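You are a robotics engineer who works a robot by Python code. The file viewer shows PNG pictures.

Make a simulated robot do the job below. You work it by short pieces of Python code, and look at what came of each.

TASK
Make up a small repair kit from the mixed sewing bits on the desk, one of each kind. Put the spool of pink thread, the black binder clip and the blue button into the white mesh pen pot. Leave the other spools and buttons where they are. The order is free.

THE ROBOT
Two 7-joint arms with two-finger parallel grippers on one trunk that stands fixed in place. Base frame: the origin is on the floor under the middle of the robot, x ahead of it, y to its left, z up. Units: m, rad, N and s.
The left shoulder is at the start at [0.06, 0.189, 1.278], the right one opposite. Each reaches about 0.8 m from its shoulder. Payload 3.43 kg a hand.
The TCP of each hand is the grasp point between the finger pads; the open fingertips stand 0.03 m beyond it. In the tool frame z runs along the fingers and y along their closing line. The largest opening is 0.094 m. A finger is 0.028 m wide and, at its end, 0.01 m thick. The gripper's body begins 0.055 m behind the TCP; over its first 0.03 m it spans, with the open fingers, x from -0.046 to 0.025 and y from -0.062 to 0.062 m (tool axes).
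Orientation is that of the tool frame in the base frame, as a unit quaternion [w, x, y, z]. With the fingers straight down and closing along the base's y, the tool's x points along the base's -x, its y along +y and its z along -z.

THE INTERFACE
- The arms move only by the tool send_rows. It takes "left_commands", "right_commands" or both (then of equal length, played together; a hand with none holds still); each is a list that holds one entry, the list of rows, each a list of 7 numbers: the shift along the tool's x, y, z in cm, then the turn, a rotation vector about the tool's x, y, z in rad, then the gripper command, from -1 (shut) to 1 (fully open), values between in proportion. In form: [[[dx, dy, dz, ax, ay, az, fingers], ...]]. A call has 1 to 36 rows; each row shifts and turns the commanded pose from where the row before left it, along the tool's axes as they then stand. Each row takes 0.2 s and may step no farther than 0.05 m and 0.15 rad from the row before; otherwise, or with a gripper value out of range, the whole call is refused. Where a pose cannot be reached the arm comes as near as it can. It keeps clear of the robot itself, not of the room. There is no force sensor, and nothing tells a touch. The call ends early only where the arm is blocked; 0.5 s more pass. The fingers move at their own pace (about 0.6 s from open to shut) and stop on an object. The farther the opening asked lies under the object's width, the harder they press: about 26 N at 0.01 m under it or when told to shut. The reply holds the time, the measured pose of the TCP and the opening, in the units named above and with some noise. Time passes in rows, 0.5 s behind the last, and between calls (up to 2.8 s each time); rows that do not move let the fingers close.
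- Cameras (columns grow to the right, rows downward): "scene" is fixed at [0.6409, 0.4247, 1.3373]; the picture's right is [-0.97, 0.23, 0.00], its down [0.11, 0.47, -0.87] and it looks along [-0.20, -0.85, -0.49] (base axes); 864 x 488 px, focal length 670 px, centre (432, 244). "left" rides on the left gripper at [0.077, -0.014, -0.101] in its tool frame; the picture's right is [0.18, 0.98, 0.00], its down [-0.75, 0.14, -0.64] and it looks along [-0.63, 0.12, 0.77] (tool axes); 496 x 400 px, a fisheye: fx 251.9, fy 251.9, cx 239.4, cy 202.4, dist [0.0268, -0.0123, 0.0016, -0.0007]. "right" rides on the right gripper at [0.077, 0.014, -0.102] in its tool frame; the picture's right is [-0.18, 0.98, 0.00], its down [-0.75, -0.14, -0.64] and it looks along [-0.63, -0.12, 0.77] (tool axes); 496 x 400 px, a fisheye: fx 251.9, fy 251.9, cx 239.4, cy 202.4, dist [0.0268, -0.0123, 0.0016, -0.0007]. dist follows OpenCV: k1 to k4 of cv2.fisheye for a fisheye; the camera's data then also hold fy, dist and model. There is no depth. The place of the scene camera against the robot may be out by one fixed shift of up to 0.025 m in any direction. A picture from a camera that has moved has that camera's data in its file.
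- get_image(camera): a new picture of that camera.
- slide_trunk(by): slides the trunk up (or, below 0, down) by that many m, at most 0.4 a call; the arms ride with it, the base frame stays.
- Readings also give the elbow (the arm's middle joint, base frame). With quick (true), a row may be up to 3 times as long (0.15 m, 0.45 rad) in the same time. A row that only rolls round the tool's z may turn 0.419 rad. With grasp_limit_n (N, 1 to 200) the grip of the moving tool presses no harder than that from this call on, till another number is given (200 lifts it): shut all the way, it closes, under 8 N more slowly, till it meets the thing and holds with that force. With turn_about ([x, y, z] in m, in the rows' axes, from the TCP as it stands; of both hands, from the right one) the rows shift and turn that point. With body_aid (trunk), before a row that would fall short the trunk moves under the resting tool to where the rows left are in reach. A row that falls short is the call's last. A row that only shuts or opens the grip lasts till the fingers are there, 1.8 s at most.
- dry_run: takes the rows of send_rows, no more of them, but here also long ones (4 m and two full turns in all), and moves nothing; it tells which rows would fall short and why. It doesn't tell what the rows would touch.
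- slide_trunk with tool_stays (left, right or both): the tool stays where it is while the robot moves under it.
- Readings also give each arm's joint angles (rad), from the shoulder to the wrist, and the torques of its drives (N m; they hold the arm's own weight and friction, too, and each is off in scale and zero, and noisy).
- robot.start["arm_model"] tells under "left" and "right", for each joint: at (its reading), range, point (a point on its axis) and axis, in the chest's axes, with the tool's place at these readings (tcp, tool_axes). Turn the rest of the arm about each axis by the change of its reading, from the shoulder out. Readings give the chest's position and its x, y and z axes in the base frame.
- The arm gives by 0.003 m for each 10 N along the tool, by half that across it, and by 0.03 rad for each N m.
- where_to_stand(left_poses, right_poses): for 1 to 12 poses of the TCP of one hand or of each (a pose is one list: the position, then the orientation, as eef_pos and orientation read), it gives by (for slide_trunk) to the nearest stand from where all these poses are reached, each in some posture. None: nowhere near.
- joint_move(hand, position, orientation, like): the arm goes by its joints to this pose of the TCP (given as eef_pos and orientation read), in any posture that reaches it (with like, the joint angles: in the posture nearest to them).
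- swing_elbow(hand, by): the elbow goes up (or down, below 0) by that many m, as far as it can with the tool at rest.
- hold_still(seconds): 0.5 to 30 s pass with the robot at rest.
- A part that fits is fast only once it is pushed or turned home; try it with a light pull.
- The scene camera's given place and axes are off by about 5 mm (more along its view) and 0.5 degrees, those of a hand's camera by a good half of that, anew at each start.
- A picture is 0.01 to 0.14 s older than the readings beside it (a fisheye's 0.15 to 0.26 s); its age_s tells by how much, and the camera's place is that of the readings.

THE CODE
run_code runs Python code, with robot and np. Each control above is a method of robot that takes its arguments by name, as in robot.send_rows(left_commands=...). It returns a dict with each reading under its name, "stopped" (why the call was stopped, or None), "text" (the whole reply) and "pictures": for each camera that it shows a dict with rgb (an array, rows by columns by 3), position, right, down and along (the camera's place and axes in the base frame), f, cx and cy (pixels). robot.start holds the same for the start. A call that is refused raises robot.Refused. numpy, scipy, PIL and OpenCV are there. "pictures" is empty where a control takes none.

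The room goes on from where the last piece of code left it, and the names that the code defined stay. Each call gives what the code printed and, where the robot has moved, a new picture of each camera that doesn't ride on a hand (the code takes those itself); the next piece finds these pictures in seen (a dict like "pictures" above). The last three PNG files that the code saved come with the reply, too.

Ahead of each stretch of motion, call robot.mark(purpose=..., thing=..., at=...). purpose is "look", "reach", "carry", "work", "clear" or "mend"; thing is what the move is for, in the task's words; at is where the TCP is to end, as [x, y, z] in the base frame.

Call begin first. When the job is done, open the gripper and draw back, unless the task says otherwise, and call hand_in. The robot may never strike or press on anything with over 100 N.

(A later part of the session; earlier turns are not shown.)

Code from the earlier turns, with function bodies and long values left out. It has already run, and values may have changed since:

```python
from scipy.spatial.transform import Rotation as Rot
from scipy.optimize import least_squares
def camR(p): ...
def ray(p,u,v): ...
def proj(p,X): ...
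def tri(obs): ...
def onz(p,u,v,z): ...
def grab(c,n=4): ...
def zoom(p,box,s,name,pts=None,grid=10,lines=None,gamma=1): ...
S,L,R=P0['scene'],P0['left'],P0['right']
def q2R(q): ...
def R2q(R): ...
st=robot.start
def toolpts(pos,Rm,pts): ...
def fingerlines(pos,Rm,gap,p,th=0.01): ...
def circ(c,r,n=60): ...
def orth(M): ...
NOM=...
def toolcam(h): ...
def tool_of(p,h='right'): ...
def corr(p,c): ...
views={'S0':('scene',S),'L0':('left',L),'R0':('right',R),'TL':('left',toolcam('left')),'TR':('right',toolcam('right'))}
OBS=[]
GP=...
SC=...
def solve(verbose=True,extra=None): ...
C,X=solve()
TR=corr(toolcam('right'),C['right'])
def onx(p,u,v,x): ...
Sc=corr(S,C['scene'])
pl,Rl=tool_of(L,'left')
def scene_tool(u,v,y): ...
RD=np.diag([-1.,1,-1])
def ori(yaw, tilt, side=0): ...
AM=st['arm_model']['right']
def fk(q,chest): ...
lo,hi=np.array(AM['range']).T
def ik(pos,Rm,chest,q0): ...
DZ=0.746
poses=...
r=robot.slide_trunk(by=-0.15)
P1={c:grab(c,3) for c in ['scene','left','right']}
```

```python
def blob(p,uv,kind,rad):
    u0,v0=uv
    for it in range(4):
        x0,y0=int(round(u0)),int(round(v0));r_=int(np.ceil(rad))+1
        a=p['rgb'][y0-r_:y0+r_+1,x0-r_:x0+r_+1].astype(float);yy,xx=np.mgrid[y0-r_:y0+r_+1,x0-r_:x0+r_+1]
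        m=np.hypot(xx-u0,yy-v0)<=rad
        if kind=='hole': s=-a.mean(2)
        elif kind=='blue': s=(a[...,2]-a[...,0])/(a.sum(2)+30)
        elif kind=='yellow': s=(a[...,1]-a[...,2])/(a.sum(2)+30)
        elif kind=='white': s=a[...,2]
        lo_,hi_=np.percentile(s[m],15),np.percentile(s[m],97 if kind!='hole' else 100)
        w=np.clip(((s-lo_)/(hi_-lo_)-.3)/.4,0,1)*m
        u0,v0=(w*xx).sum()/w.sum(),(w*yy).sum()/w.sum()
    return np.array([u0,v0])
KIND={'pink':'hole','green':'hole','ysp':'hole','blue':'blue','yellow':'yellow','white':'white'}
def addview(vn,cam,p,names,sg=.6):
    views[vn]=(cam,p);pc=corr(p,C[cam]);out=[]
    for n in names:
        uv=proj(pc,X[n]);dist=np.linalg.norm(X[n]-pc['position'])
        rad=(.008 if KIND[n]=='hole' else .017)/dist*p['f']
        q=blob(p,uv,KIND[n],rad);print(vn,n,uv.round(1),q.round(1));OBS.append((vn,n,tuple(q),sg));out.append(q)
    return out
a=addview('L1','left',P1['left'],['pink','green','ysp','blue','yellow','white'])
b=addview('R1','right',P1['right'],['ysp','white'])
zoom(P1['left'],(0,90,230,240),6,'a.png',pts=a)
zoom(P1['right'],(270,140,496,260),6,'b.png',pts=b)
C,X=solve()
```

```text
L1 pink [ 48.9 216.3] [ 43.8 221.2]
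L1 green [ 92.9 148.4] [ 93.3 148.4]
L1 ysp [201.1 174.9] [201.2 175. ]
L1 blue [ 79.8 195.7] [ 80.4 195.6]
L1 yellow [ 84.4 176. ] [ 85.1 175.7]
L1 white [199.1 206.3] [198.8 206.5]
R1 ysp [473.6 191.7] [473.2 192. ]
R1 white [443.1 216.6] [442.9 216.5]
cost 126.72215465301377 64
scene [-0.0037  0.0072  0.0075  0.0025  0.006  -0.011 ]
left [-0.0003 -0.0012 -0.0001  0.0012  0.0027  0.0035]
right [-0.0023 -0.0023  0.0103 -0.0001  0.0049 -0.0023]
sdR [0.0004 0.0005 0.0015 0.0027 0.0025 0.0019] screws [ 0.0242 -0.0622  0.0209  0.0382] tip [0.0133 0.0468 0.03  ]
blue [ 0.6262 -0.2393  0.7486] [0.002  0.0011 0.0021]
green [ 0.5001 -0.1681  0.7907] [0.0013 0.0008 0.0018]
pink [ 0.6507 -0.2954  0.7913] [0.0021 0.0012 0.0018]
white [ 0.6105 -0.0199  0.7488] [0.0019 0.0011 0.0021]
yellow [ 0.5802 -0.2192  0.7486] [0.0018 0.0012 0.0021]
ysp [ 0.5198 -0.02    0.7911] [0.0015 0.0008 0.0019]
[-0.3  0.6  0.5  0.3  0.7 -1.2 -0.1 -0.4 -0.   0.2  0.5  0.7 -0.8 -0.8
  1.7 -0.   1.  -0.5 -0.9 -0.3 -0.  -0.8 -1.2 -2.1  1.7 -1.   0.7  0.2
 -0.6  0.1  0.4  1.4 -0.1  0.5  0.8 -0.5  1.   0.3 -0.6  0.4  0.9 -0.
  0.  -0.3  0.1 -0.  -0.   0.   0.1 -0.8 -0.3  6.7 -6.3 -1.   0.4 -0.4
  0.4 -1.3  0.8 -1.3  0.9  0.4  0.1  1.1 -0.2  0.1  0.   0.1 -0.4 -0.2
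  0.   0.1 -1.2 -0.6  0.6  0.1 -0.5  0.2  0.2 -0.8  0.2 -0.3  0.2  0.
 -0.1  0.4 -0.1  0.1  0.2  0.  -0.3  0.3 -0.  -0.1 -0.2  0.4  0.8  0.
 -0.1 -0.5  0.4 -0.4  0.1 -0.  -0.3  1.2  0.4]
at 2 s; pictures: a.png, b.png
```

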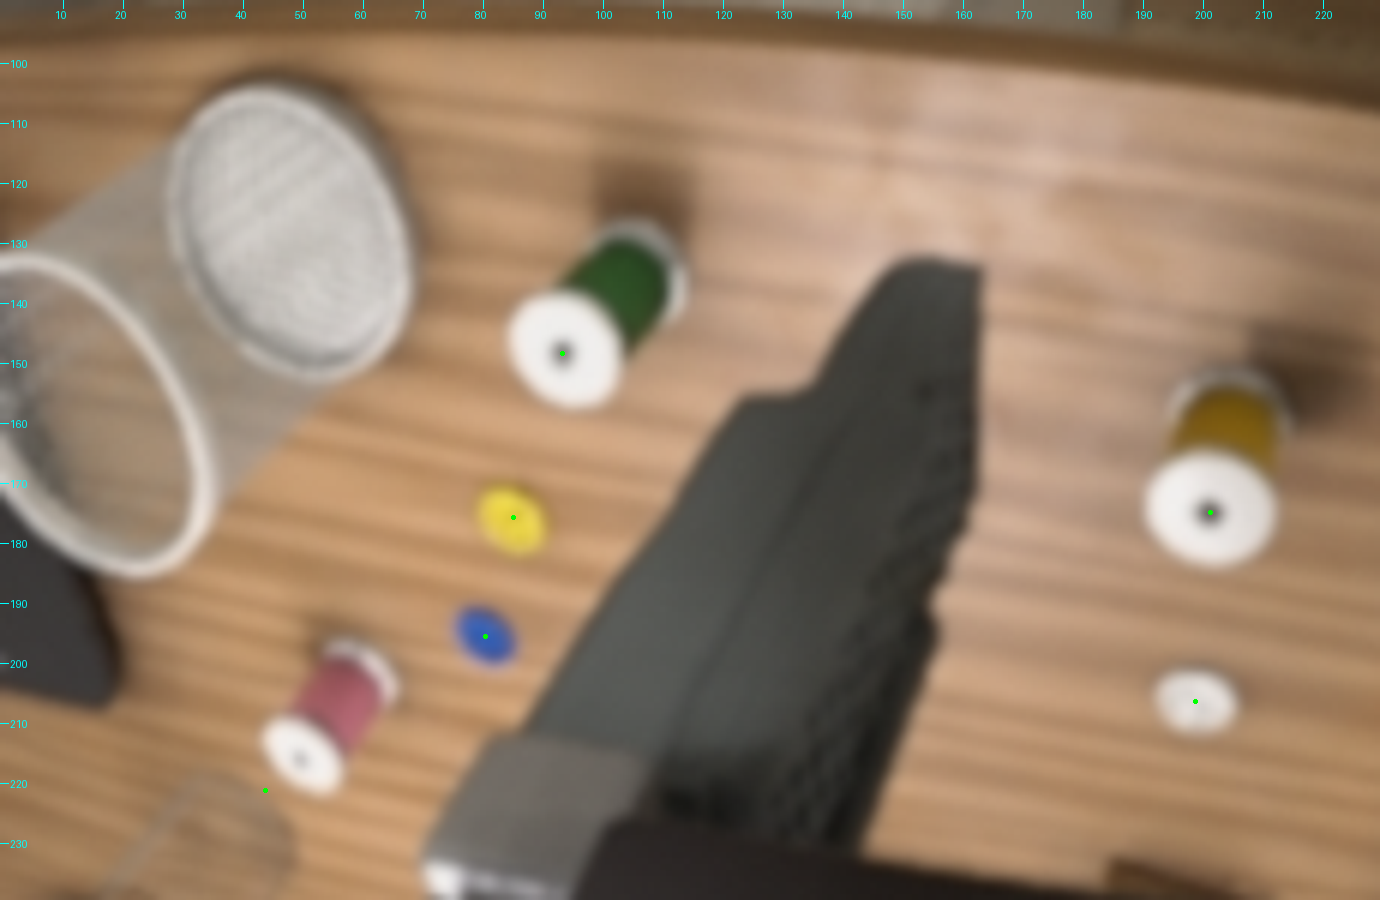

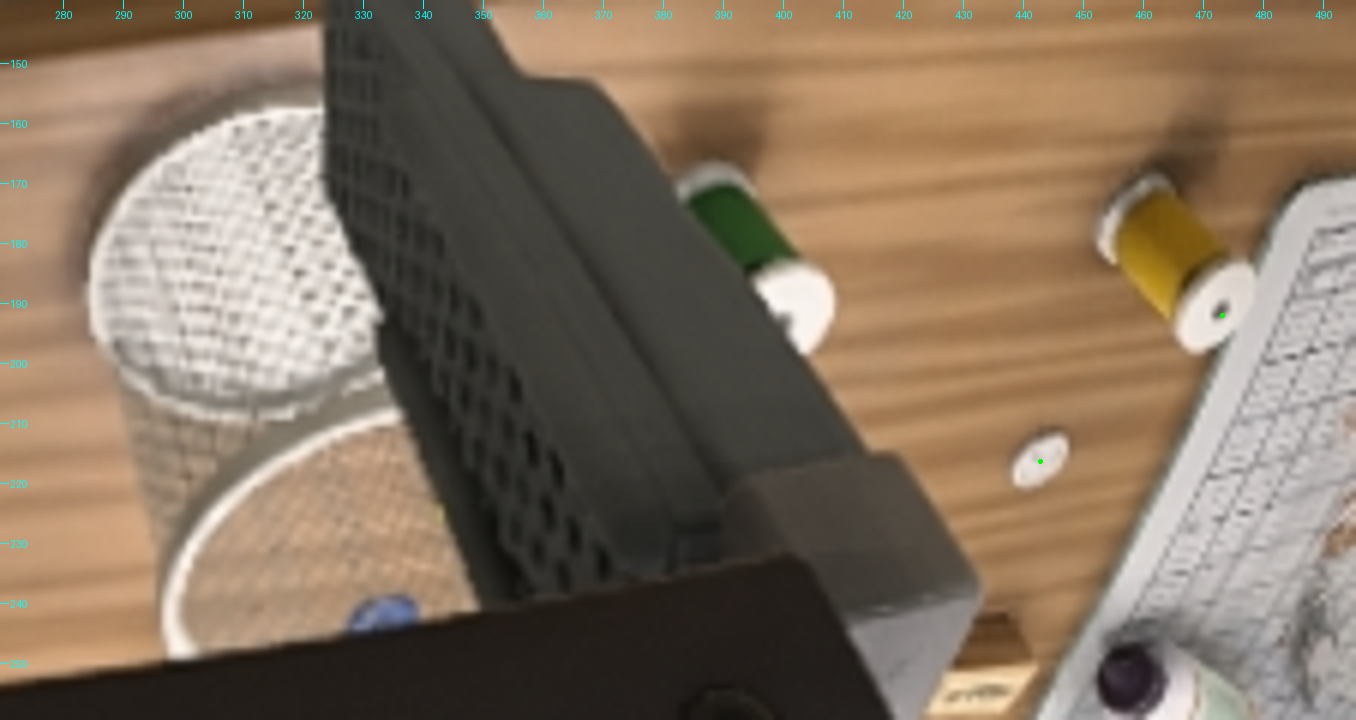

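```python
def setobs(vn,n,q,sg=.6):
    OBS[:]=[o for o in OBS if not(o[0]==vn and o[1]==n)]
    if q is not None: OBS.append((vn,n,tuple(q),sg))
setobs('L1','pink',(49.6,216.1));setobs('R1','ysp',(472.8,191.3))
C,X=solve()
from scipy.interpolate import CubicSpline,PchipInterpolator
from scipy.spatial.transform import Slerp
def gv(g): return float(np.clip(2*g/.094-1,-1,1))
class Cmd: pass
cmd=Cmd();cmd.p=np.array([.3701,-.3501,.9153]);cmd.R=RD.copy();cmd.g=1.0
def plan(wps,n,ease=(1,1)):
    # wps: (pos,R,grip value); smooth path from the commanded pose
    Ps=np.array([cmd.p]+[w[0] for w in wps],float);Rs=[cmd.R]+[w[1] for w in wps];G=[cmd.g]+[w[2] for w in wps]
    s=np.r_[0,np.cumsum(np.linalg.norm(np.diff(Ps,axis=0),axis=1)+1e-6)];s/=s[-1]
    f=PchipInterpolator(s,Ps);rv=PchipInterpolator(s,[Rot.from_matrix(R_@cmd.R.T).as_rotvec() for R_ in Rs])
    t=(np.arange(n)+.5)/n;v=np.ones(n)
    if ease[0]: v*=np.sin(np.clip(t/.25,0,1)*np.pi/2)
    if ease[1]: v*=np.sin(np.clip((1-t)/.35,0,1)*np.pi/2)
    u=np.cumsum(v)/v.sum()
    return [(f(x),Rot.from_rotvec(rv(x)).as_matrix()@cmd.R,float(np.interp(x,s,G))) for x in u]
def torows(path):
    p,R_=cmd.p,cmd.R;rows=[]
    for p2,R2,g in path:
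        rows.append([float(x) for x in np.r_[R_.T@(p2-p)*100,Rot.from_matrix(R_.T@R2).as_rotvec(),g]]);p,R_=p2,R2
    return rows
last=r
def boxdist(P,lo_,hi_): return np.linalg.norm(np.maximum(0,np.maximum(lo_-P,P-hi_)),axis=-1)
POT=np.array([.495,-.275]);RIM=.845
def check(path,below=0.0):
    q=np.array(last['right_joint angles']);ch=np.array(last['chest position']);out=[]
    for p,R_,g in path:
        q,e=ik(p,R_,ch,q);_,_,J=fk(q,ch)
        seg=np.linspace(J[5],J[4],10);seg=np.r_[seg,np.linspace(J[4],J[3],5)]
        dl=boxdist(seg,np.array([.53,-.23,1.168]),np.array([.9,-.14,1.2])).min()-.045
        h=(g+1)/2*.047
        pts=toolpts(p,R_,[[x,s*(h+t),z] for x in(-.015,.015) for s in(1,-1) for t,z in((.01,.03+below),(.014,0),(.015,-.05))]+[[x,y,-.055] for x in(-.046,.025) for y in(-.062,0,.062)]+[[x,y,z] for x,z in((.092,-.093),(.07,-.105),(.108,-.112)) for y in(0,.03)])
        rr=np.linalg.norm(pts[:,:2]-POT,axis=1);dz=pts[:,2]-RIM
        dp=np.hypot(np.maximum(0,np.abs(rr-.04)-.002),np.maximum(0,dz)).min()
        out.append([*p,e,dl,dp,q[5],q[3]])
    print('x y z ikerr lamp pot q6 q4');print(np.round(out,3))
    print('maxstep',max(np.linalg.norm(r_[:3]) for r_ in torows(path)),max(np.linalg.norm(r_[3:6]) for r_ in torows(path)))
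    print(robot.dry_run(right_commands=[torows(path)])['text'])
def go(path,**kw):
    global last
    last=robot.send_rows(right_commands=[torows(path)],**kw)
    cmd.p,cmd.R,cmd.g=path[-1]
    print('stopped',last['stopped'],'t',last['time_s'],'gap',last['right_finger_gap'],'eef',last['right_eef_pos'],'chest',last['chest position'])
    print('q',last['right_joint angles'],'tq',last['right_joint torques'])
def look(n=3):
    p=grab('right',n);tp,tR=tool_of(p)
    print('cam tool',tp.round(4),'cmd',cmd.p.round(4),'diff mm',((tp-cmd.p)*1000).round(1),'rot',Rot.from_matrix(tR@cmd.R.T).as_rotvec().round(4))
    return p
np.set_printoptions(suppress=True,linewidth=150)
Rb=ori(-25,7)
gb=np.array([*X['blue'][:2],DZ])-Rb@np.array([.007,0,.03])
print(gb)
path=plan([([.50,-.285,.912],ori(-14,5),gv(.06)),([.585,-.243,.885],ori(-23,7),gv(.042)),(gb+[-.004,.002,.04],Rb,gv(.038))],14)
check(path)
```

```text
cost 16.97501233107575 64
scene [ 0.0001  0.0042  0.0111 -0.0026 -0.0004 -0.0088]
left [-0.0004 -0.0013 -0.0023 -0.0017  0.0023  0.0029]
right [-0.0016 -0.0021  0.0087 -0.0004 -0.0009 -0.001 ]
sdR [0.0004 0.0005 0.0015 0.0027 0.0025 0.0019] screws [ 0.0237 -0.0628  0.0216  0.0393] tip [0.0135 0.0473 0.0299]
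blue [ 0.628  -0.241   0.7473] [0.002  0.0012 0.0021]
green [ 0.5014 -0.1699  0.7888] [0.0013 0.0008 0.0018]
pink [ 0.652  -0.2961  0.7888] [0.0021 0.0012 0.0019]
white [ 0.6128 -0.0204  0.7476] [0.002  0.0011 0.0021]
yellow [ 0.5819 -0.2209  0.7473] [0.0018 0.0012 0.0021]
ysp [ 0.5217 -0.0203  0.7888] [0.0015 0.0008 0.0019]
[ 0.   0.3  0.7 -0.3 -0.  -1.  -0.1 -0.4 -0.4 -0.3  0.5  0.6 -0.5 -0.7
  1.5 -0.1 -0.2 -0.2 -0.7  0.5 -0.1 -0.1  0.3 -0.   0.2  0.  -0.5 -0.
 -0.4  0.4  0.3 -0.1 -0.   0.1 -0.  -0.1  0.6  0.3 -0.2  0.   0.1  0.3
 -0.2  0.   0.2 -0.6 -0.2  0.   0.1 -0.5  0.1  0.1 -0.2  0.1 -0.2 -0.4
 -0.  -0.5  0.3  0.5 -0.3 -0.2  0.1 -0.6  0.2  0.5  0.3  0.6 -0.4  0.2
  0.4  0.6 -1.4  0.1  0.9  0.1 -0.5  0.5 -0.1 -0.8  0.   0.2  0.1  0.1
 -0.1  0.2 -0.2 -0.1  0.2 -0.5 -0.4 -0.2 -0.  -0.3 -0.1 -0.2  0.8  0.3
 -0.1 -0.2  0.2  0.2 -0.1  0.  -0.3  0.1  0. ]
[ 0.63093799 -0.24243985  0.77662947]
x y z ikerr lamp pot q6 q4
[[ 0.376 -0.347  0.915  0.     0.155  0.074  0.601  1.401]
 [ 0.393 -0.339  0.915  0.     0.139  0.059  0.606  1.366]
 [ 0.417 -0.327  0.915  0.     0.116  0.043  0.614  1.312]
 [ 0.443 -0.313  0.914  0.     0.092  0.041  0.627  1.248]
 [ 0.469 -0.3    0.913  0.     0.067  0.037  0.646  1.179]
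 [ 0.495 -0.287  0.912  0.     0.045  0.037  0.671  1.104]
 [ 0.522 -0.273  0.909  0.     0.023  0.034  0.701  1.021]
 [ 0.549 -0.257  0.902  0.     0.005  0.026  0.732  0.926]
 [ 0.574 -0.245  0.891  0.    -0.002  0.021  0.769  0.828]
 [ 0.594 -0.242  0.878  0.    -0.001  0.035  0.806  0.736]
 [ 0.609 -0.241  0.857  0.     0.009  0.046  0.832  0.649]
 [ 0.619 -0.241  0.837  0.     0.022  0.051  0.85   0.576]
 [ 0.625 -0.24   0.822  0.     0.032  0.044  0.862  0.528]
 [ 0.627 -0.24   0.817  0.     0.036  0.042  0.866  0.511]]
maxstep 3.242631084862634 0.056668508050681014
every row is in reach
at 2 s; pictures: scene
```

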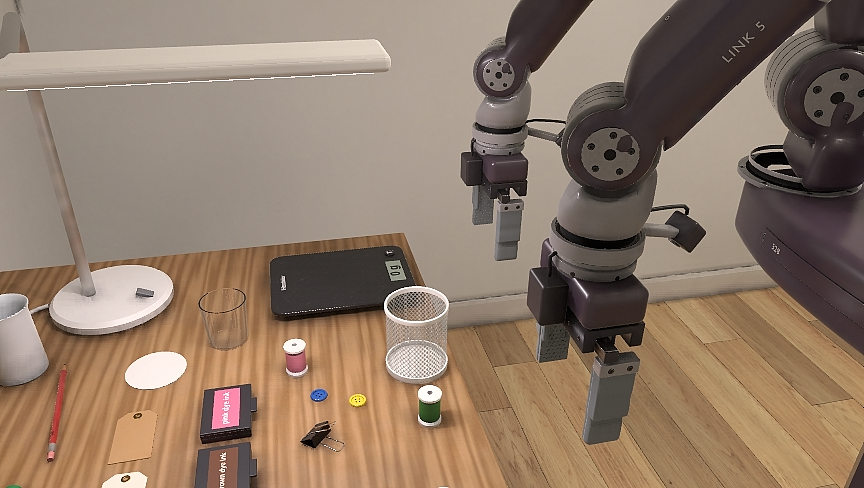

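```python
Sc=corr(S,C['scene']);Lc=corr(L,C['left'])
print(tri([(Sc,388,70),(Lc,21,332)]));print(tri([(Sc,388,56),(Lc,18.5,344)]))
zt=tri([(Sc,388,56),(Lc,18.5,344)])[0][2];zb=tri([(Sc,388,70),(Lc,21,332)])[0][2]
print('top far',onz(Sc,377,39,zt),onz(Sc,10,53,zt),'bottom near',onz(Sc,385,71,zb),onz(Sc,5,90,zb))
def boxlines(p,lo_,hi_):
    import itertools
    ls=[]
    for a in itertools.product([0,1],repeat=3):
        for k in range(3):
            if a[k]==0:
                A=np.where(a,hi_,lo_);B=A.copy();B[k]=hi_[k];ls.append(proj(p,np.linspace(A,B,12)))
    return ls
lo_,hi_=np.array([.54,-.225,zb]),np.array([.85,-.155,zt])
zoom(S,(0,0,432,130),3,'a.png',lines=boxlines(Sc,lo_,hi_),grid=20)
zoom(L,(0,290,100,400),9,'b.png',lines=boxlines(Lc,lo_,hi_))
S1=corr(P1['scene'],C['scene'])
q=np.array(last['right_joint angles']);ch=np.array(last['chest position']);J=fk(q,ch)[2];print(J)
ax=(J[4]-J[5])/np.linalg.norm(J[4]-J[5]);e1=np.cross(ax,[0,0,1]);e1/=np.linalg.norm(e1);e2=np.cross(e1,ax)
t=np.linspace(0,2*np.pi,30)
zoom(S1,(440,0,640,180),5,'c.png',grid=20,lines=[proj(S1,J[5]+ax*d+.04*(np.outer(np.cos(t),e1)+np.outer(np.sin(t),e2))) for d in(0,.04,.07)])
```

```text
(array([ 0.54279834, -0.15832108,  1.17235378]), [np.float64(0.0013586943943829555), np.float64(0.0013586943943834629)])
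(array([ 0.54284954, -0.15652637,  1.18433646]), [np.float64(0.0018692715277018228), np.float64(0.0018692715277019445)])
top far [ 0.54053666 -0.23133171  1.18433646] [ 0.861229   -0.23931809  1.18433646] bottom near [ 0.54509693 -0.16082981  1.17235378] [ 0.84736831 -0.16491223  1.17235378]
[[ 0.0597     -0.1897      1.029     ]
 [ 0.0596     -0.18959994  1.129     ]
 [ 0.06798213 -0.19393708  1.28745652]
 [ 0.20843446 -0.26667955  1.32451617]
 [ 0.27733787 -0.30243974  1.27282372]
 [ 0.36985554 -0.35040711  1.12129956]
 [ 0.3698392  -0.35033929  1.05129952]]
at 2 s; pictures: a.png, b.png, c.png
```

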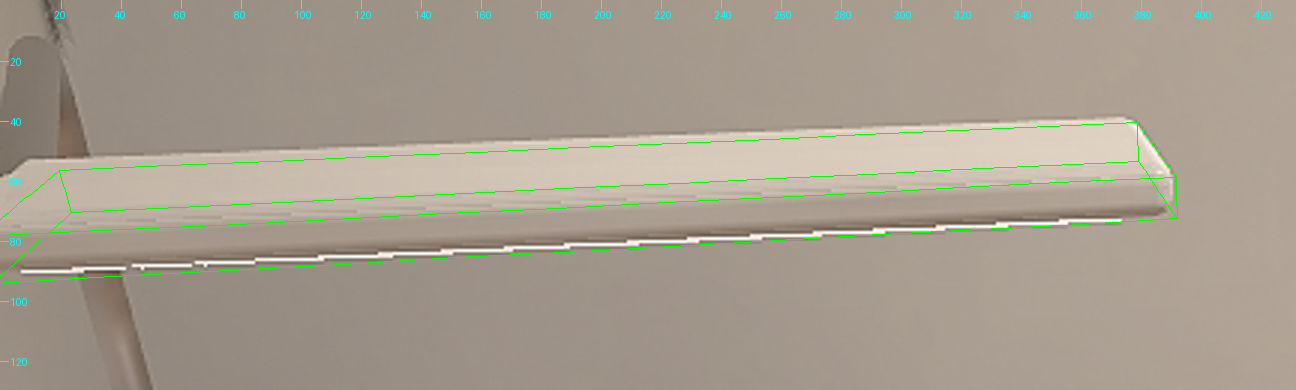

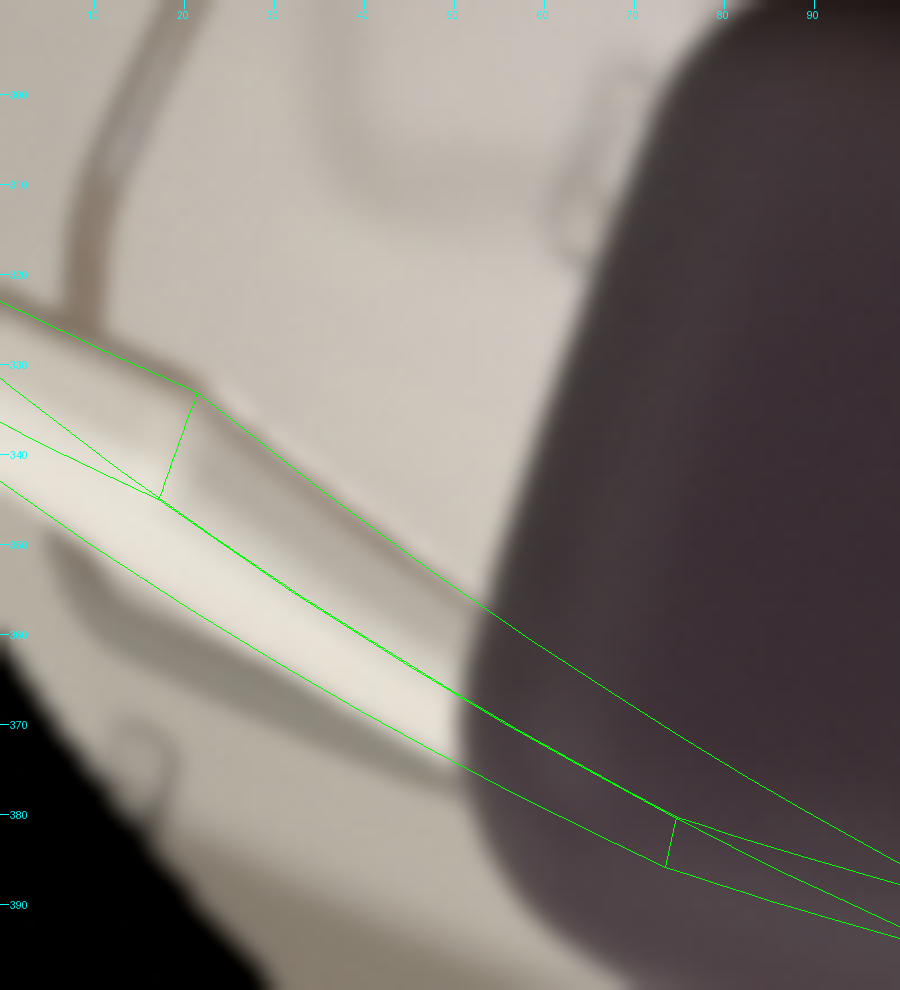

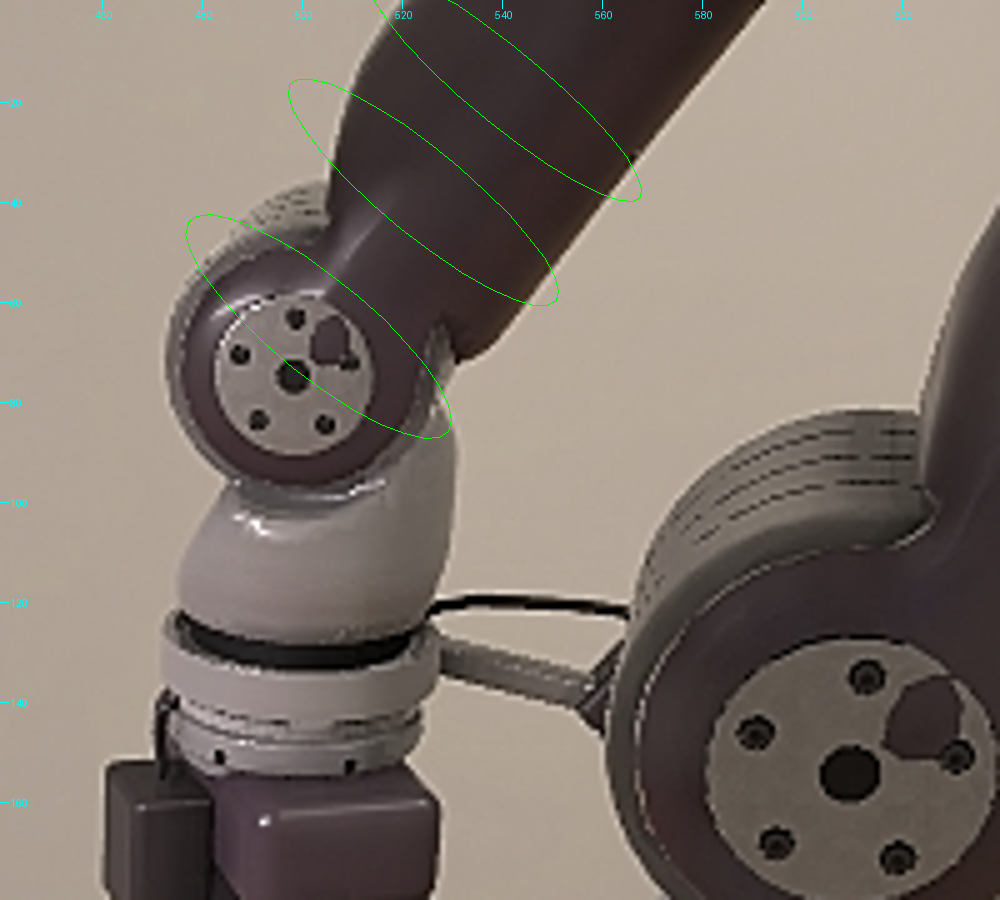

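```python
LLO,LHI=np.array([.538,-.236,1.170]),np.array([.9,-.153,1.188])
def check(path,below=0.0,dry=True):
    q=np.array(last['right_joint angles']);ch=np.array(last['chest position']);out=[]
    for p,R_,g in path:
        q,e=ik(p,R_,ch,q);_,_,J=fk(q,ch)
        seg=np.linspace(J[5],J[4],20);seg=np.r_[seg,np.linspace(J[4],J[3],5)]
        dl=boxdist(seg,LLO,LHI).min()-.042
        h=(g+1)/2*.047 if HELD is None else max((g+1)/2*.047,HELD/2)
        pts=[[x,s*(h+t),z] for x in(-.0145,.0145) for s in(1,-1) for t,z in((.01,.03),(.01,.015),(.0135,0),(.0135,-.015),(.0135,-.03),(.015,-.042),(.015,-.054))]+[[x,y,-.055] for x in(-.046,-.04,-.03,.025) for y in np.linspace(-.062,.062,13)]+[[x,y,z] for x,z in((.092,-.093),(.07,-.105),(.108,-.112)) for y in(0,.015,.03)]
        pts=toolpts(p,R_,pts+LOAD)
        rr=np.linalg.norm(pts[:,:2]-POT,axis=1);dz=pts[:,2]-RIM
        dp=np.hypot(np.maximum(0,np.abs(rr-.04)-.002),np.maximum(0,dz)).min()
        out.append([*p,e,dl,dp,q[5],q[3]])
    print('x y z ikerr lamp pot q6 q4');print(np.round(out,3))
    print('maxstep',max(np.linalg.norm(r_[:3]) for r_ in torows(path)),max(np.linalg.norm(r_[3:6]) for r_ in torows(path)))
    if dry: print(robot.dry_run(right_commands=[torows(path)])['text'])
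HELD=None;LOAD=[]
DZ=0.7445
gb=np.array([*X['blue'][:2],DZ])-Rb@np.array([.007,0,.03])
path=plan([([.49,-.292,.902],ori(-12,8),gv(.06)),([.565,-.262,.889],ori(-19,12),gv(.044)),([.607,-.247,.853],ori(-23,10),gv(.04)),(gb+[-.004,.001,.036],Rb,gv(.038))],14)
check(path,dry=False)
```

```text
x y z ikerr lamp pot q6 q4
[[ 0.376 -0.347  0.915  0.     0.162  0.075  0.597  1.403]
 [ 0.392 -0.339  0.914  0.     0.148  0.059  0.588  1.373]
 [ 0.415 -0.327  0.911  0.     0.128  0.041  0.577  1.326]
 [ 0.441 -0.314  0.908  0.     0.107  0.035  0.567  1.268]
 [ 0.468 -0.302  0.905  0.     0.086  0.029  0.562  1.203]
 [ 0.494 -0.29   0.901  0.     0.067  0.028  0.563  1.133]
 [ 0.521 -0.279  0.898  0.     0.049  0.021  0.566  1.056]
 [ 0.549 -0.268  0.893  0.     0.033  0.016  0.581  0.97 ]
 [ 0.573 -0.259  0.885  0.     0.023  0.02   0.624  0.875]
 [ 0.595 -0.251  0.867  0.     0.022  0.037  0.69   0.76 ]
 [ 0.611 -0.246  0.847  0.     0.028  0.048  0.753  0.659]
 [ 0.621 -0.243  0.829  0.     0.037  0.045  0.808  0.578]
 [ 0.626 -0.242  0.816  0.     0.046  0.041  0.847  0.524]
 [ 0.627 -0.241  0.811  0.     0.049  0.04   0.862  0.505]]
maxstep 3.002998765188311 0.05529272303357284
at 2 s; pictures: none, as the robot has not moved
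```

```python
robot.mark(purpose='reach',thing='blue button',at=gb.tolist())
go(path)
R2=look();S2=grab('scene',3)
zoom(R2,(0,0,496,300),3,'a.png',grid=20,pts=[proj(corr(R2,C['right']),X[n]) for n in X])
zoom(S2,(250,250,470,470),5,'b.png',grid=10)
```

```text
stopped None t 6.6 gap 0.038 eef [0.6276, -0.2403, 0.811] chest [0.0017, -0.0005, 1.1299]
q [0.073, 1.175, 0.48, 0.529, -0.063, 0.843, 0.401] tq [0.27, -17.23, -10.66, -4.62, -0.01, -0.04, 0.0]
cam tool [ 0.6251 -0.2389  0.8102] cmd [ 0.6269 -0.2414  0.8111] diff mm [-1.8  2.6 -0.9] rot [-0.0027 -0.001  -0.0001]
at 7 s; pictures: scene, a.png, b.png
```

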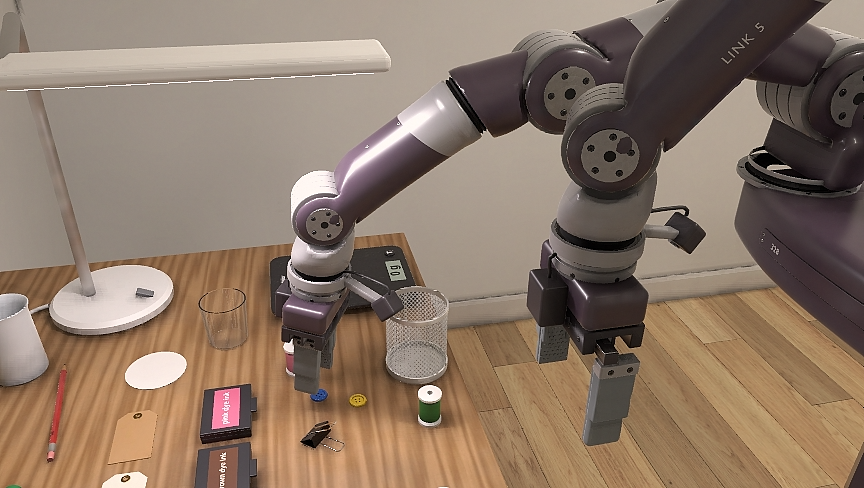

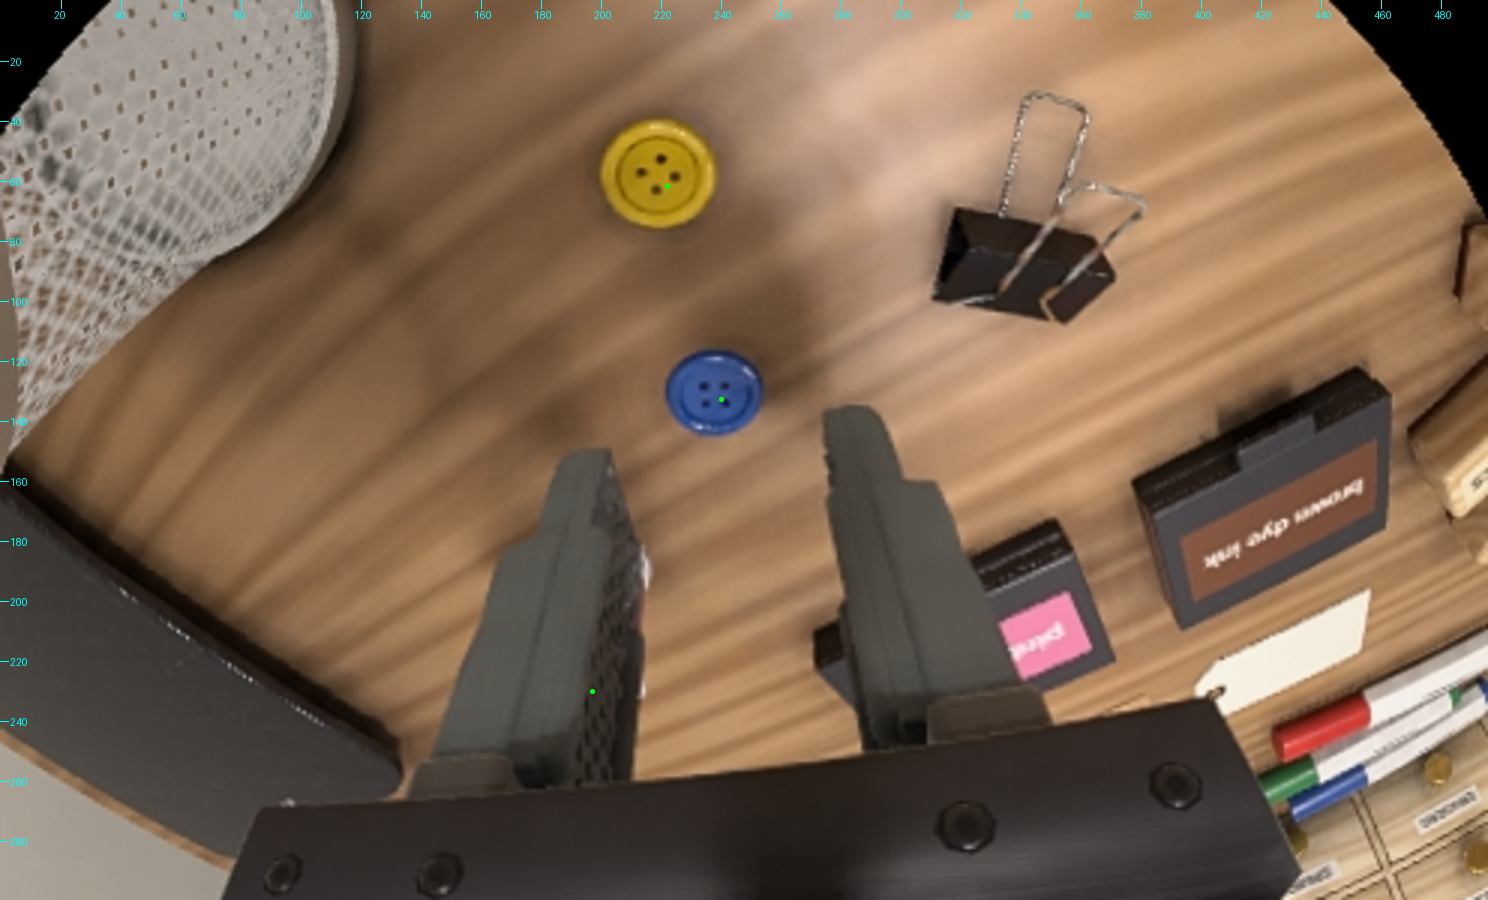

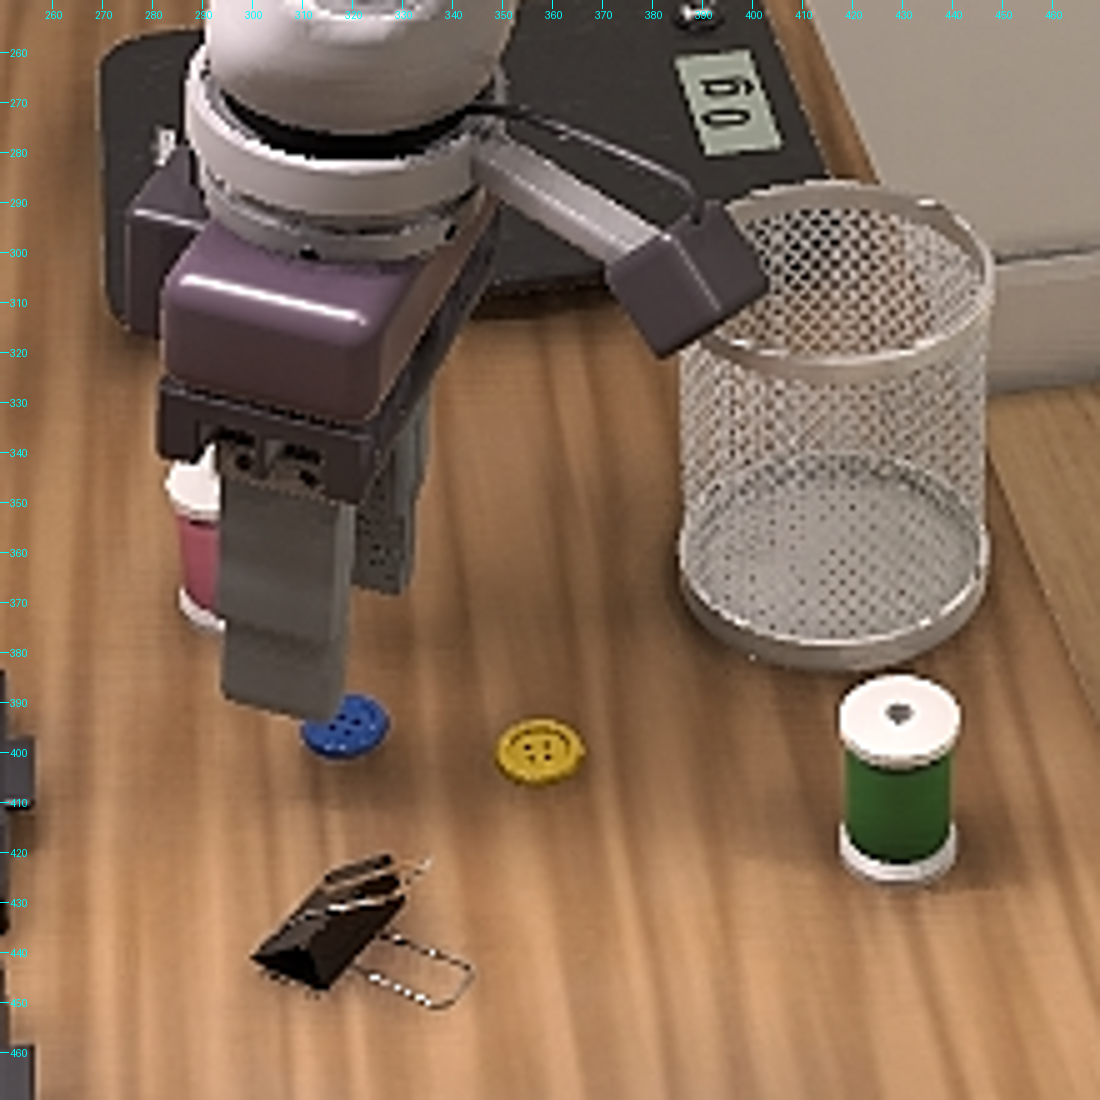

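```python
print('fk',fk(np.array(last['right_joint angles']),np.array(last['chest position']))[0], last['chest axes'])
zoom(R2,(180,30,310,200),7,'a.png',grid=10,gamma=.7)
zoom(R2,(300,20,400,120),10,'b.png',grid=10,gamma=.6)
Sc=corr(S2,C['scene'])
zoom(S2,(280,345,375,412),12,'c.png',grid=5,gamma=.7,lines=fingerlines(cmd.p,cmd.R,.038,Sc,th=.0085))
```

```text
fk [ 0.62459015 -0.23937333  0.81399448] [[1.0, 0.0, -0.0023], [0.0, 1.0, 0.0006], [0.0023, -0.0006, 1.0]]
at 7 s; pictures: a.png, b.png, c.png
```

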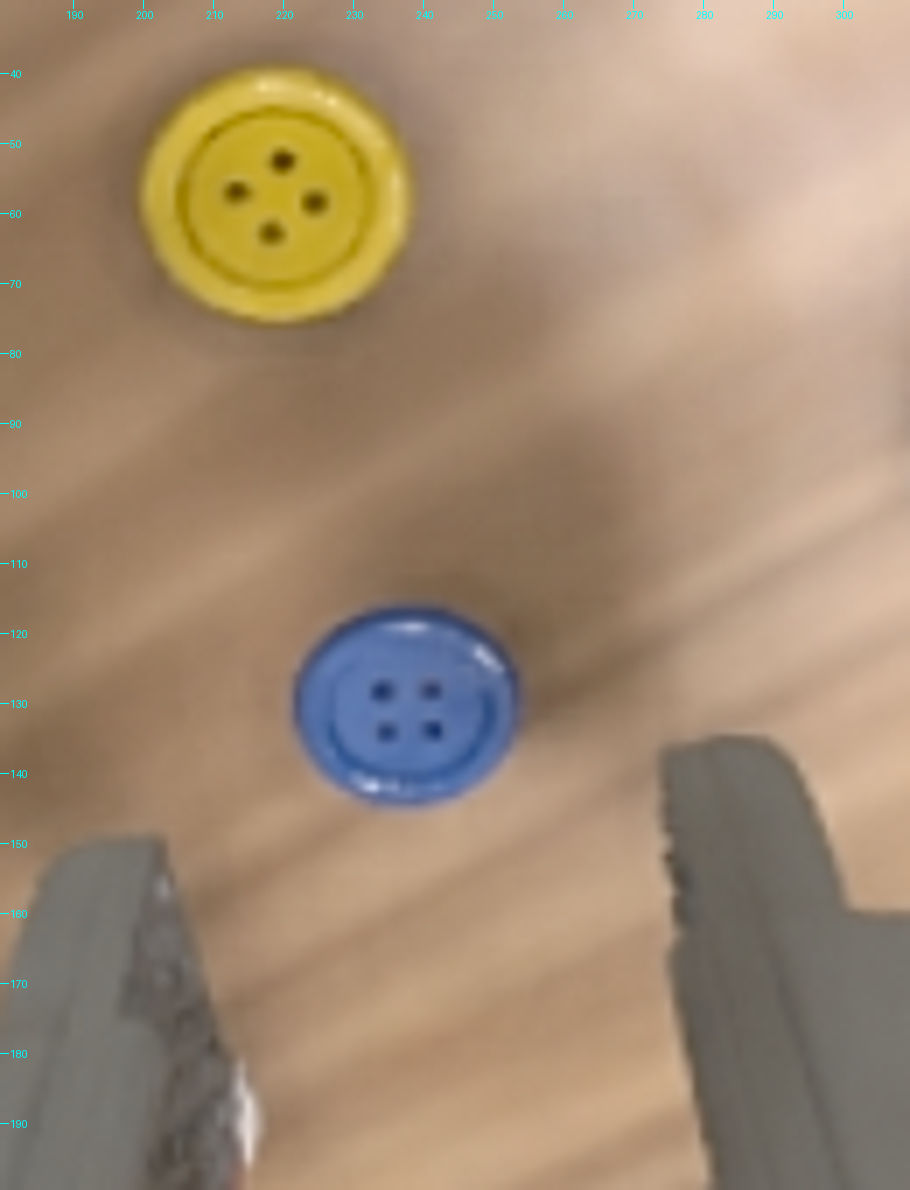

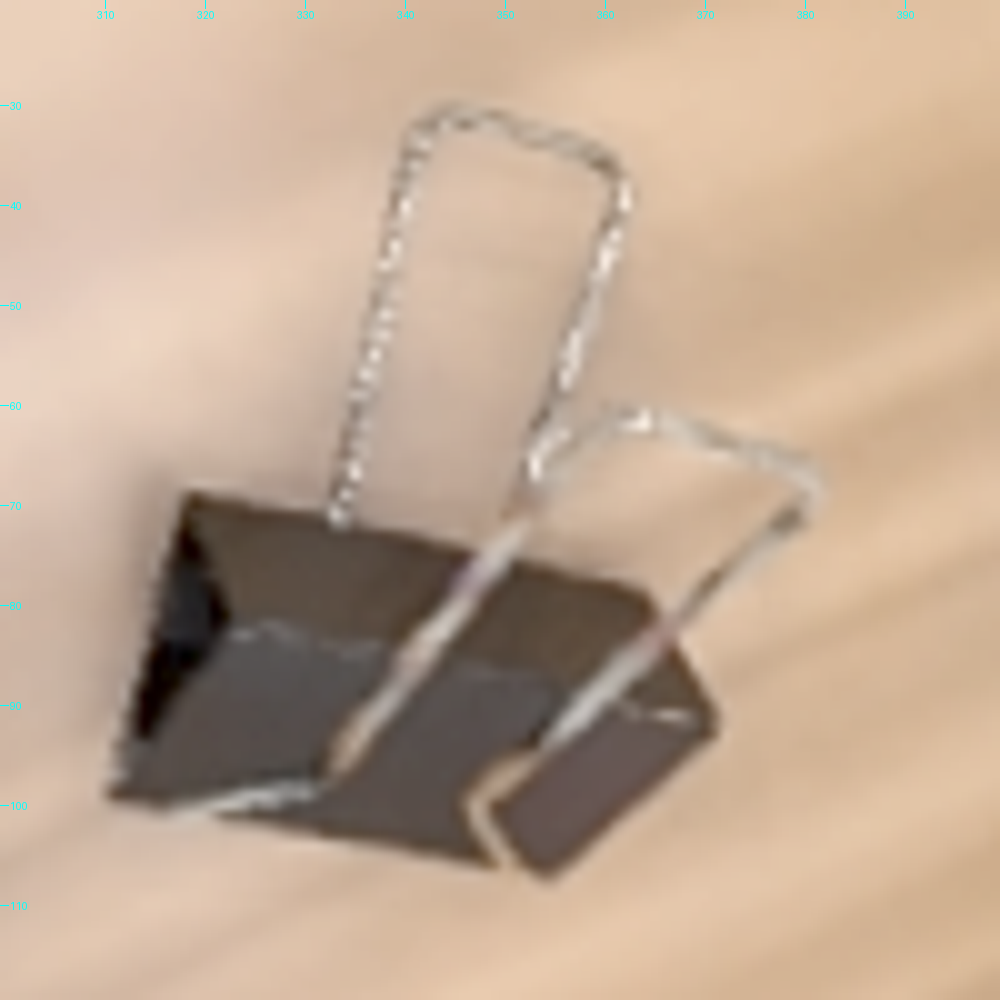

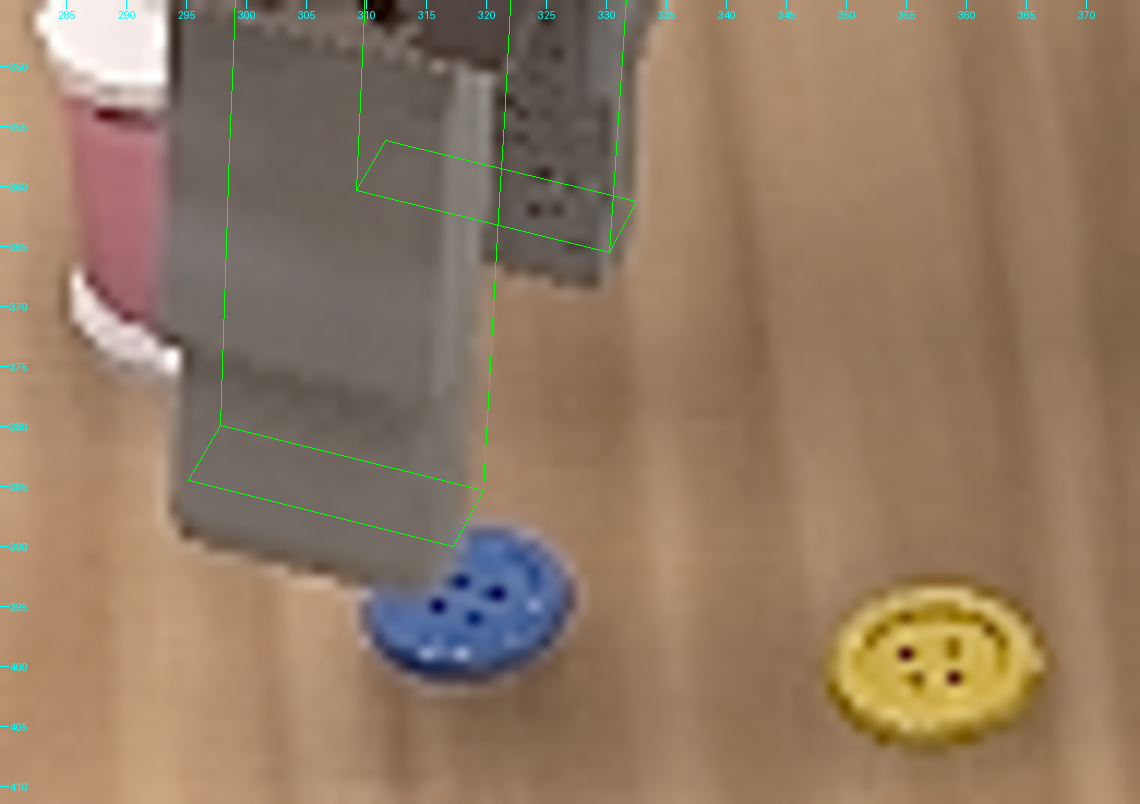

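```python
def withpose(p,tp,tR,h='right'):
    q=dict(p);q['position']=tp+tR@NOM[h][0];q['right'],q['down'],q['along']=NOM[h][1]@tR.T;return q
def bestpose(p,rd):
    tp,tR=tool_of(p);e=np.array(rd['right_eef_pos']);eR=q2R(rd['right_orientation'])
    P_=.4*cmd.p+.3*tp+.3*e
    R_=Rot.from_matrix([cmd.R,tR,eR]).mean().as_matrix();return P_,R_
POSE={}   # view -> (tool pos, tool R, hand)
POSE['R2']=(*bestpose(R2,last),'right');views['R2']=('right',R2)
for vn in('R0','R1'): POSE[vn]=(*tool_of(views[vn][1]),'right')
for vn in('L0','L1'): POSE[vn]=(*tool_of(views[vn][1],'left'),'left')
for n,q in {'blue':(237.6,131.1),'yellow':(218.6,57.7)}.items(): setobs('R2',n,q,.4)
setobs('S0','blue',(318.4,394.5),.3);setobs('S0','yellow',(357.1,399.8),.3)
for n,(a,b) in {'cm0':((310.3,99.3),(314.5,424.7)),'cb0':((318.2,68.7),(330.3,429)),'ct0':((322.3,82.5),(327.3,420.5)),'cm1':((354.3,107.5),(299.8,441)),'cb1':((363.7,78.3),(314.7,447.5)),'ct1':((371.5,91.5),(311,438.8)),'ch':((352.5,32.7),(342,447.5))}.items():
    setobs('R2',n,a,.8);setobs('S0',n,b,.7)
TOOLFIX=[('TR',[.0135,-.0193,.03],(202.5,149),.7),('TR',[.0135,.0193,.03],(273.6,136.2),.7)]
SCENEFIX=[('R2',[.0135,-.0193,.03],(329.5,368.3),.6),('R2',[0,.0265,.0295],(304.6,391.4),.8),('L0',[-.0135,-.0473,.03],(554.5,218),1.),('L0',[.0135,-.0473,.03],(585.5,215.3),1.)]
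def solve(verbose=True,extra=None):
    names=sorted({o[1] for o in OBS});pv=sorted(POSE)
    X0=[tri([(views[o[0]][1],*o[2]) for o in OBS if o[1]==n])[0] for n in names]
    x0=np.r_[np.zeros(18),[.0237,-.063,.0216,.039],[.0135,.047,.03],np.zeros(6*len(pv)),np.ravel(X0)];k0=25+6*len(pv)
    def unpack(x):
        T={v:(POSE[v][0]+x[25+6*i:28+6*i],Rot.from_rotvec(x[28+6*i:31+6*i]).as_matrix()@POSE[v][1]) for i,v in enumerate(pv)}
        return {'scene':x[0:6],'left':x[6:12],'right':x[12:18]},x[18:22],x[22:25],T,dict(zip(names,x[k0:].reshape(-1,3)))
    def res(x):
        C,s,t,T,X=unpack(x);V={k:corr(withpose(p,*T[k],c) if k in T else p,C[c]) for k,(c,p) in views.items()};r=[]
        r+=list(C['scene']/[.012,.012,.015,.009,.009,.009])
        for h in('left','right'): r+=list(C[h]/[.003,.003,.006,.005,.005,.005])
        r+=list((t-[.014,.047,.03])/[.0007,.0007,.0003])
        r+=list(x[25:k0]/np.tile([.001]*3+[.002]*3,len(pv)))
        for n,(Xg,ql,qr) in GP.items():
            Xg=np.sign(Xg)*t
            r+=list((proj(V['TL'],Xg)-ql)/1.);r+=list((proj(V['TR'],Xg)-qr)/.7)
        for n,y in zip(SC,[-s[3],-s[2],s[2],s[3]]):
            r+=list((proj(V['TL'],[s[0],y,s[1]])-SC[n][0])/1.);r+=list((proj(V['TR'],[s[0],y,s[1]])-SC[n][1])/1.)
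        for vn,Xg,q,sg in TOOLFIX: r+=list((proj(V[vn],Xg)-q)/sg)
        for vn,Xg,q,sg in SCENEFIX: r+=list((proj(V['S0'],T[vn][0]+T[vn][1]@Xg)-q)/sg)
        r+=[(X['blue'][2]-X['yellow'][2])/.0003,(X['blue'][2]-X['white'][2])/.0007,(X['pink'][2]-X['green'][2])/.0005,(X['pink'][2]-X['ysp'][2])/.0005]
        for vn,n,q,sg in OBS: r+=list((proj(V[vn],X[n])-q)/sg)
        if extra: r+=extra(V,X)
        return np.array(r)
    o=least_squares(res,x0,x_scale=.001);C,s,t,T,X=unpack(o.x)
    sd=np.sqrt(np.diag(np.linalg.inv(o.jac.T@o.jac)))
    if verbose:
        print('cost',round(2*o.cost,1),len(o.fun)-len(x0),'maxres',np.abs(o.fun).max().round(1),np.abs(o.fun).argmax(),len(o.fun))
        for c in C: print(c,C[c].round(4))
        for i,v in enumerate(pv): print(v,T[v][0].round(4),o.x[25+6*i:31+6*i].round(4))
        for i,n in enumerate(names): print(n,X[n].round(4),sd[k0+3*i:k0+3+3*i].round(4))
    return C,X,T
C,X,T=solve()
print('cmd',cmd.p, 'blue in tool',T['R2'][1].T@(X['blue']-T['R2'][0]))
V2=corr(withpose(R2,*T['R2']),C['right'])
z=X['blue'][2]
print('dia',np.linalg.norm(onz(V2,221.2,130.5,z)-onz(V2,253.7,130,z)),np.linalg.norm(onz(V2,199.3,58,z)-onz(V2,238,57,z)))
```

```text
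cost 28.5 83 maxres 1.5 90 177
scene [ 0.0027  0.0039  0.0191 -0.0018 -0.0025 -0.0076]
left [ 0.0001 -0.0013 -0.002  -0.0007 -0.0012  0.0032]
right [-0.0018 -0.0023  0.009  -0.0014  0.0011  0.0005]
L0 [0.414  0.0095 1.1071] [ 0.0001 -0.      0.0002 -0.0001 -0.0004  0.0001]
L1 [0.4148 0.0089 0.958 ] [ 0.     -0.0004  0.0007 -0.001  -0.0005 -0.0001]
R0 [ 0.3699 -0.3501  1.0653] [-0.0001 -0.0001 -0.0004 -0.0005  0.0005 -0.0002]
R1 [ 0.3702 -0.3502  0.9155] [ 0.      0.0002  0.0003  0.0004 -0.0001 -0.    ]
R2 [ 0.6265 -0.2398  0.8102] [-0.      0.0005 -0.0006 -0.      0.0001 -0.0003]
blue [ 0.626  -0.2414  0.7502] [0.001  0.0009 0.0012]
cb0 [ 0.6168 -0.1776  0.7512] [0.0011 0.0009 0.0015]
cb1 [ 0.6371 -0.1538  0.7502] [0.0012 0.001  0.0015]
ch [ 0.6073 -0.1484  0.7491] [0.0011 0.001  0.0015]
cm0 [ 0.6339 -0.191   0.7484] [0.0012 0.001  0.0015]
cm1 [ 0.6531 -0.1673  0.7506] [0.0012 0.001  0.0015]
ct0 [ 0.6199 -0.1804  0.7629] [0.0011 0.0009 0.0014]
ct1 [ 0.6402 -0.1556  0.7627] [0.0012 0.001  0.0014]
green [ 0.5003 -0.1706  0.7912] [0.0009 0.0009 0.0012]
pink [ 0.6497 -0.2962  0.7913] [0.0012 0.0011 0.0012]
white [ 0.6109 -0.0219  0.7504] [0.0014 0.001  0.0014]
yellow [ 0.5801 -0.2213  0.7501] [0.0009 0.0008 0.0012]
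ysp [ 0.5206 -0.0216  0.7912] [0.0011 0.0009 0.0012]
cmd [ 0.62693799 -0.24143985  0.81112947] blue in tool [ 0.0072348  -0.00153282  0.05959134]
dia 0.021186638237311033 0.02143601289048419
at 7 s; pictures: none, as the robot has not moved
```

```python
DZ=0.7477
off=T['R2'][0]-cmd.p;print(off)
g=X['blue']-Rb@np.array([.006,0,.029]);g[2]=DZ+.0313
gb=g-off*.7
print(gb)
path=plan([(gb,Rb,gv(.036))],5,ease=(1,1))
robot.mark(purpose='reach',thing='blue button',at=gb.tolist())
go(path)
R3=look();S3=grab('scene',3)
POSE['R3']=(*bestpose(R3,last),'right');views['R3']=('right',R3)
V3=corr(withpose(R3,*POSE['R3'][:2]),C['right'])
zoom(R3,(170,30,330,220),6,'a.png',grid=10,gamma=.7,pts=[proj(V3,X[n]) for n in X])
zoom(S3,(280,360,375,455),11,'b.png',grid=5,gamma=.7,lines=fingerlines(*POSE['R3'][:2],.036,corr(S3,C['scene']),th=.0085))
```

```text
[-0.00040209  0.00159171 -0.00093914]
[ 0.62846284 -0.24349926  0.7796574 ]
stopped None t 7.9 gap 0.0361 eef [0.6283, -0.2441, 0.7814] chest [0.0022, -0.0012, 1.1288]
q [0.079, 1.309, 0.41, 0.461, -0.059, 0.85, 0.393] tq [-1.32, -15.73, -9.71, -4.53, 0.23, 0.0, 0.07]
cam tool [ 0.6283 -0.243   0.7813] cmd [ 0.6285 -0.2435  0.7797] diff mm [-0.2  0.5  1.7] rot [-0.0024  0.0042 -0.0005]
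at 8 s; pictures: scene, a.png, b.png
```

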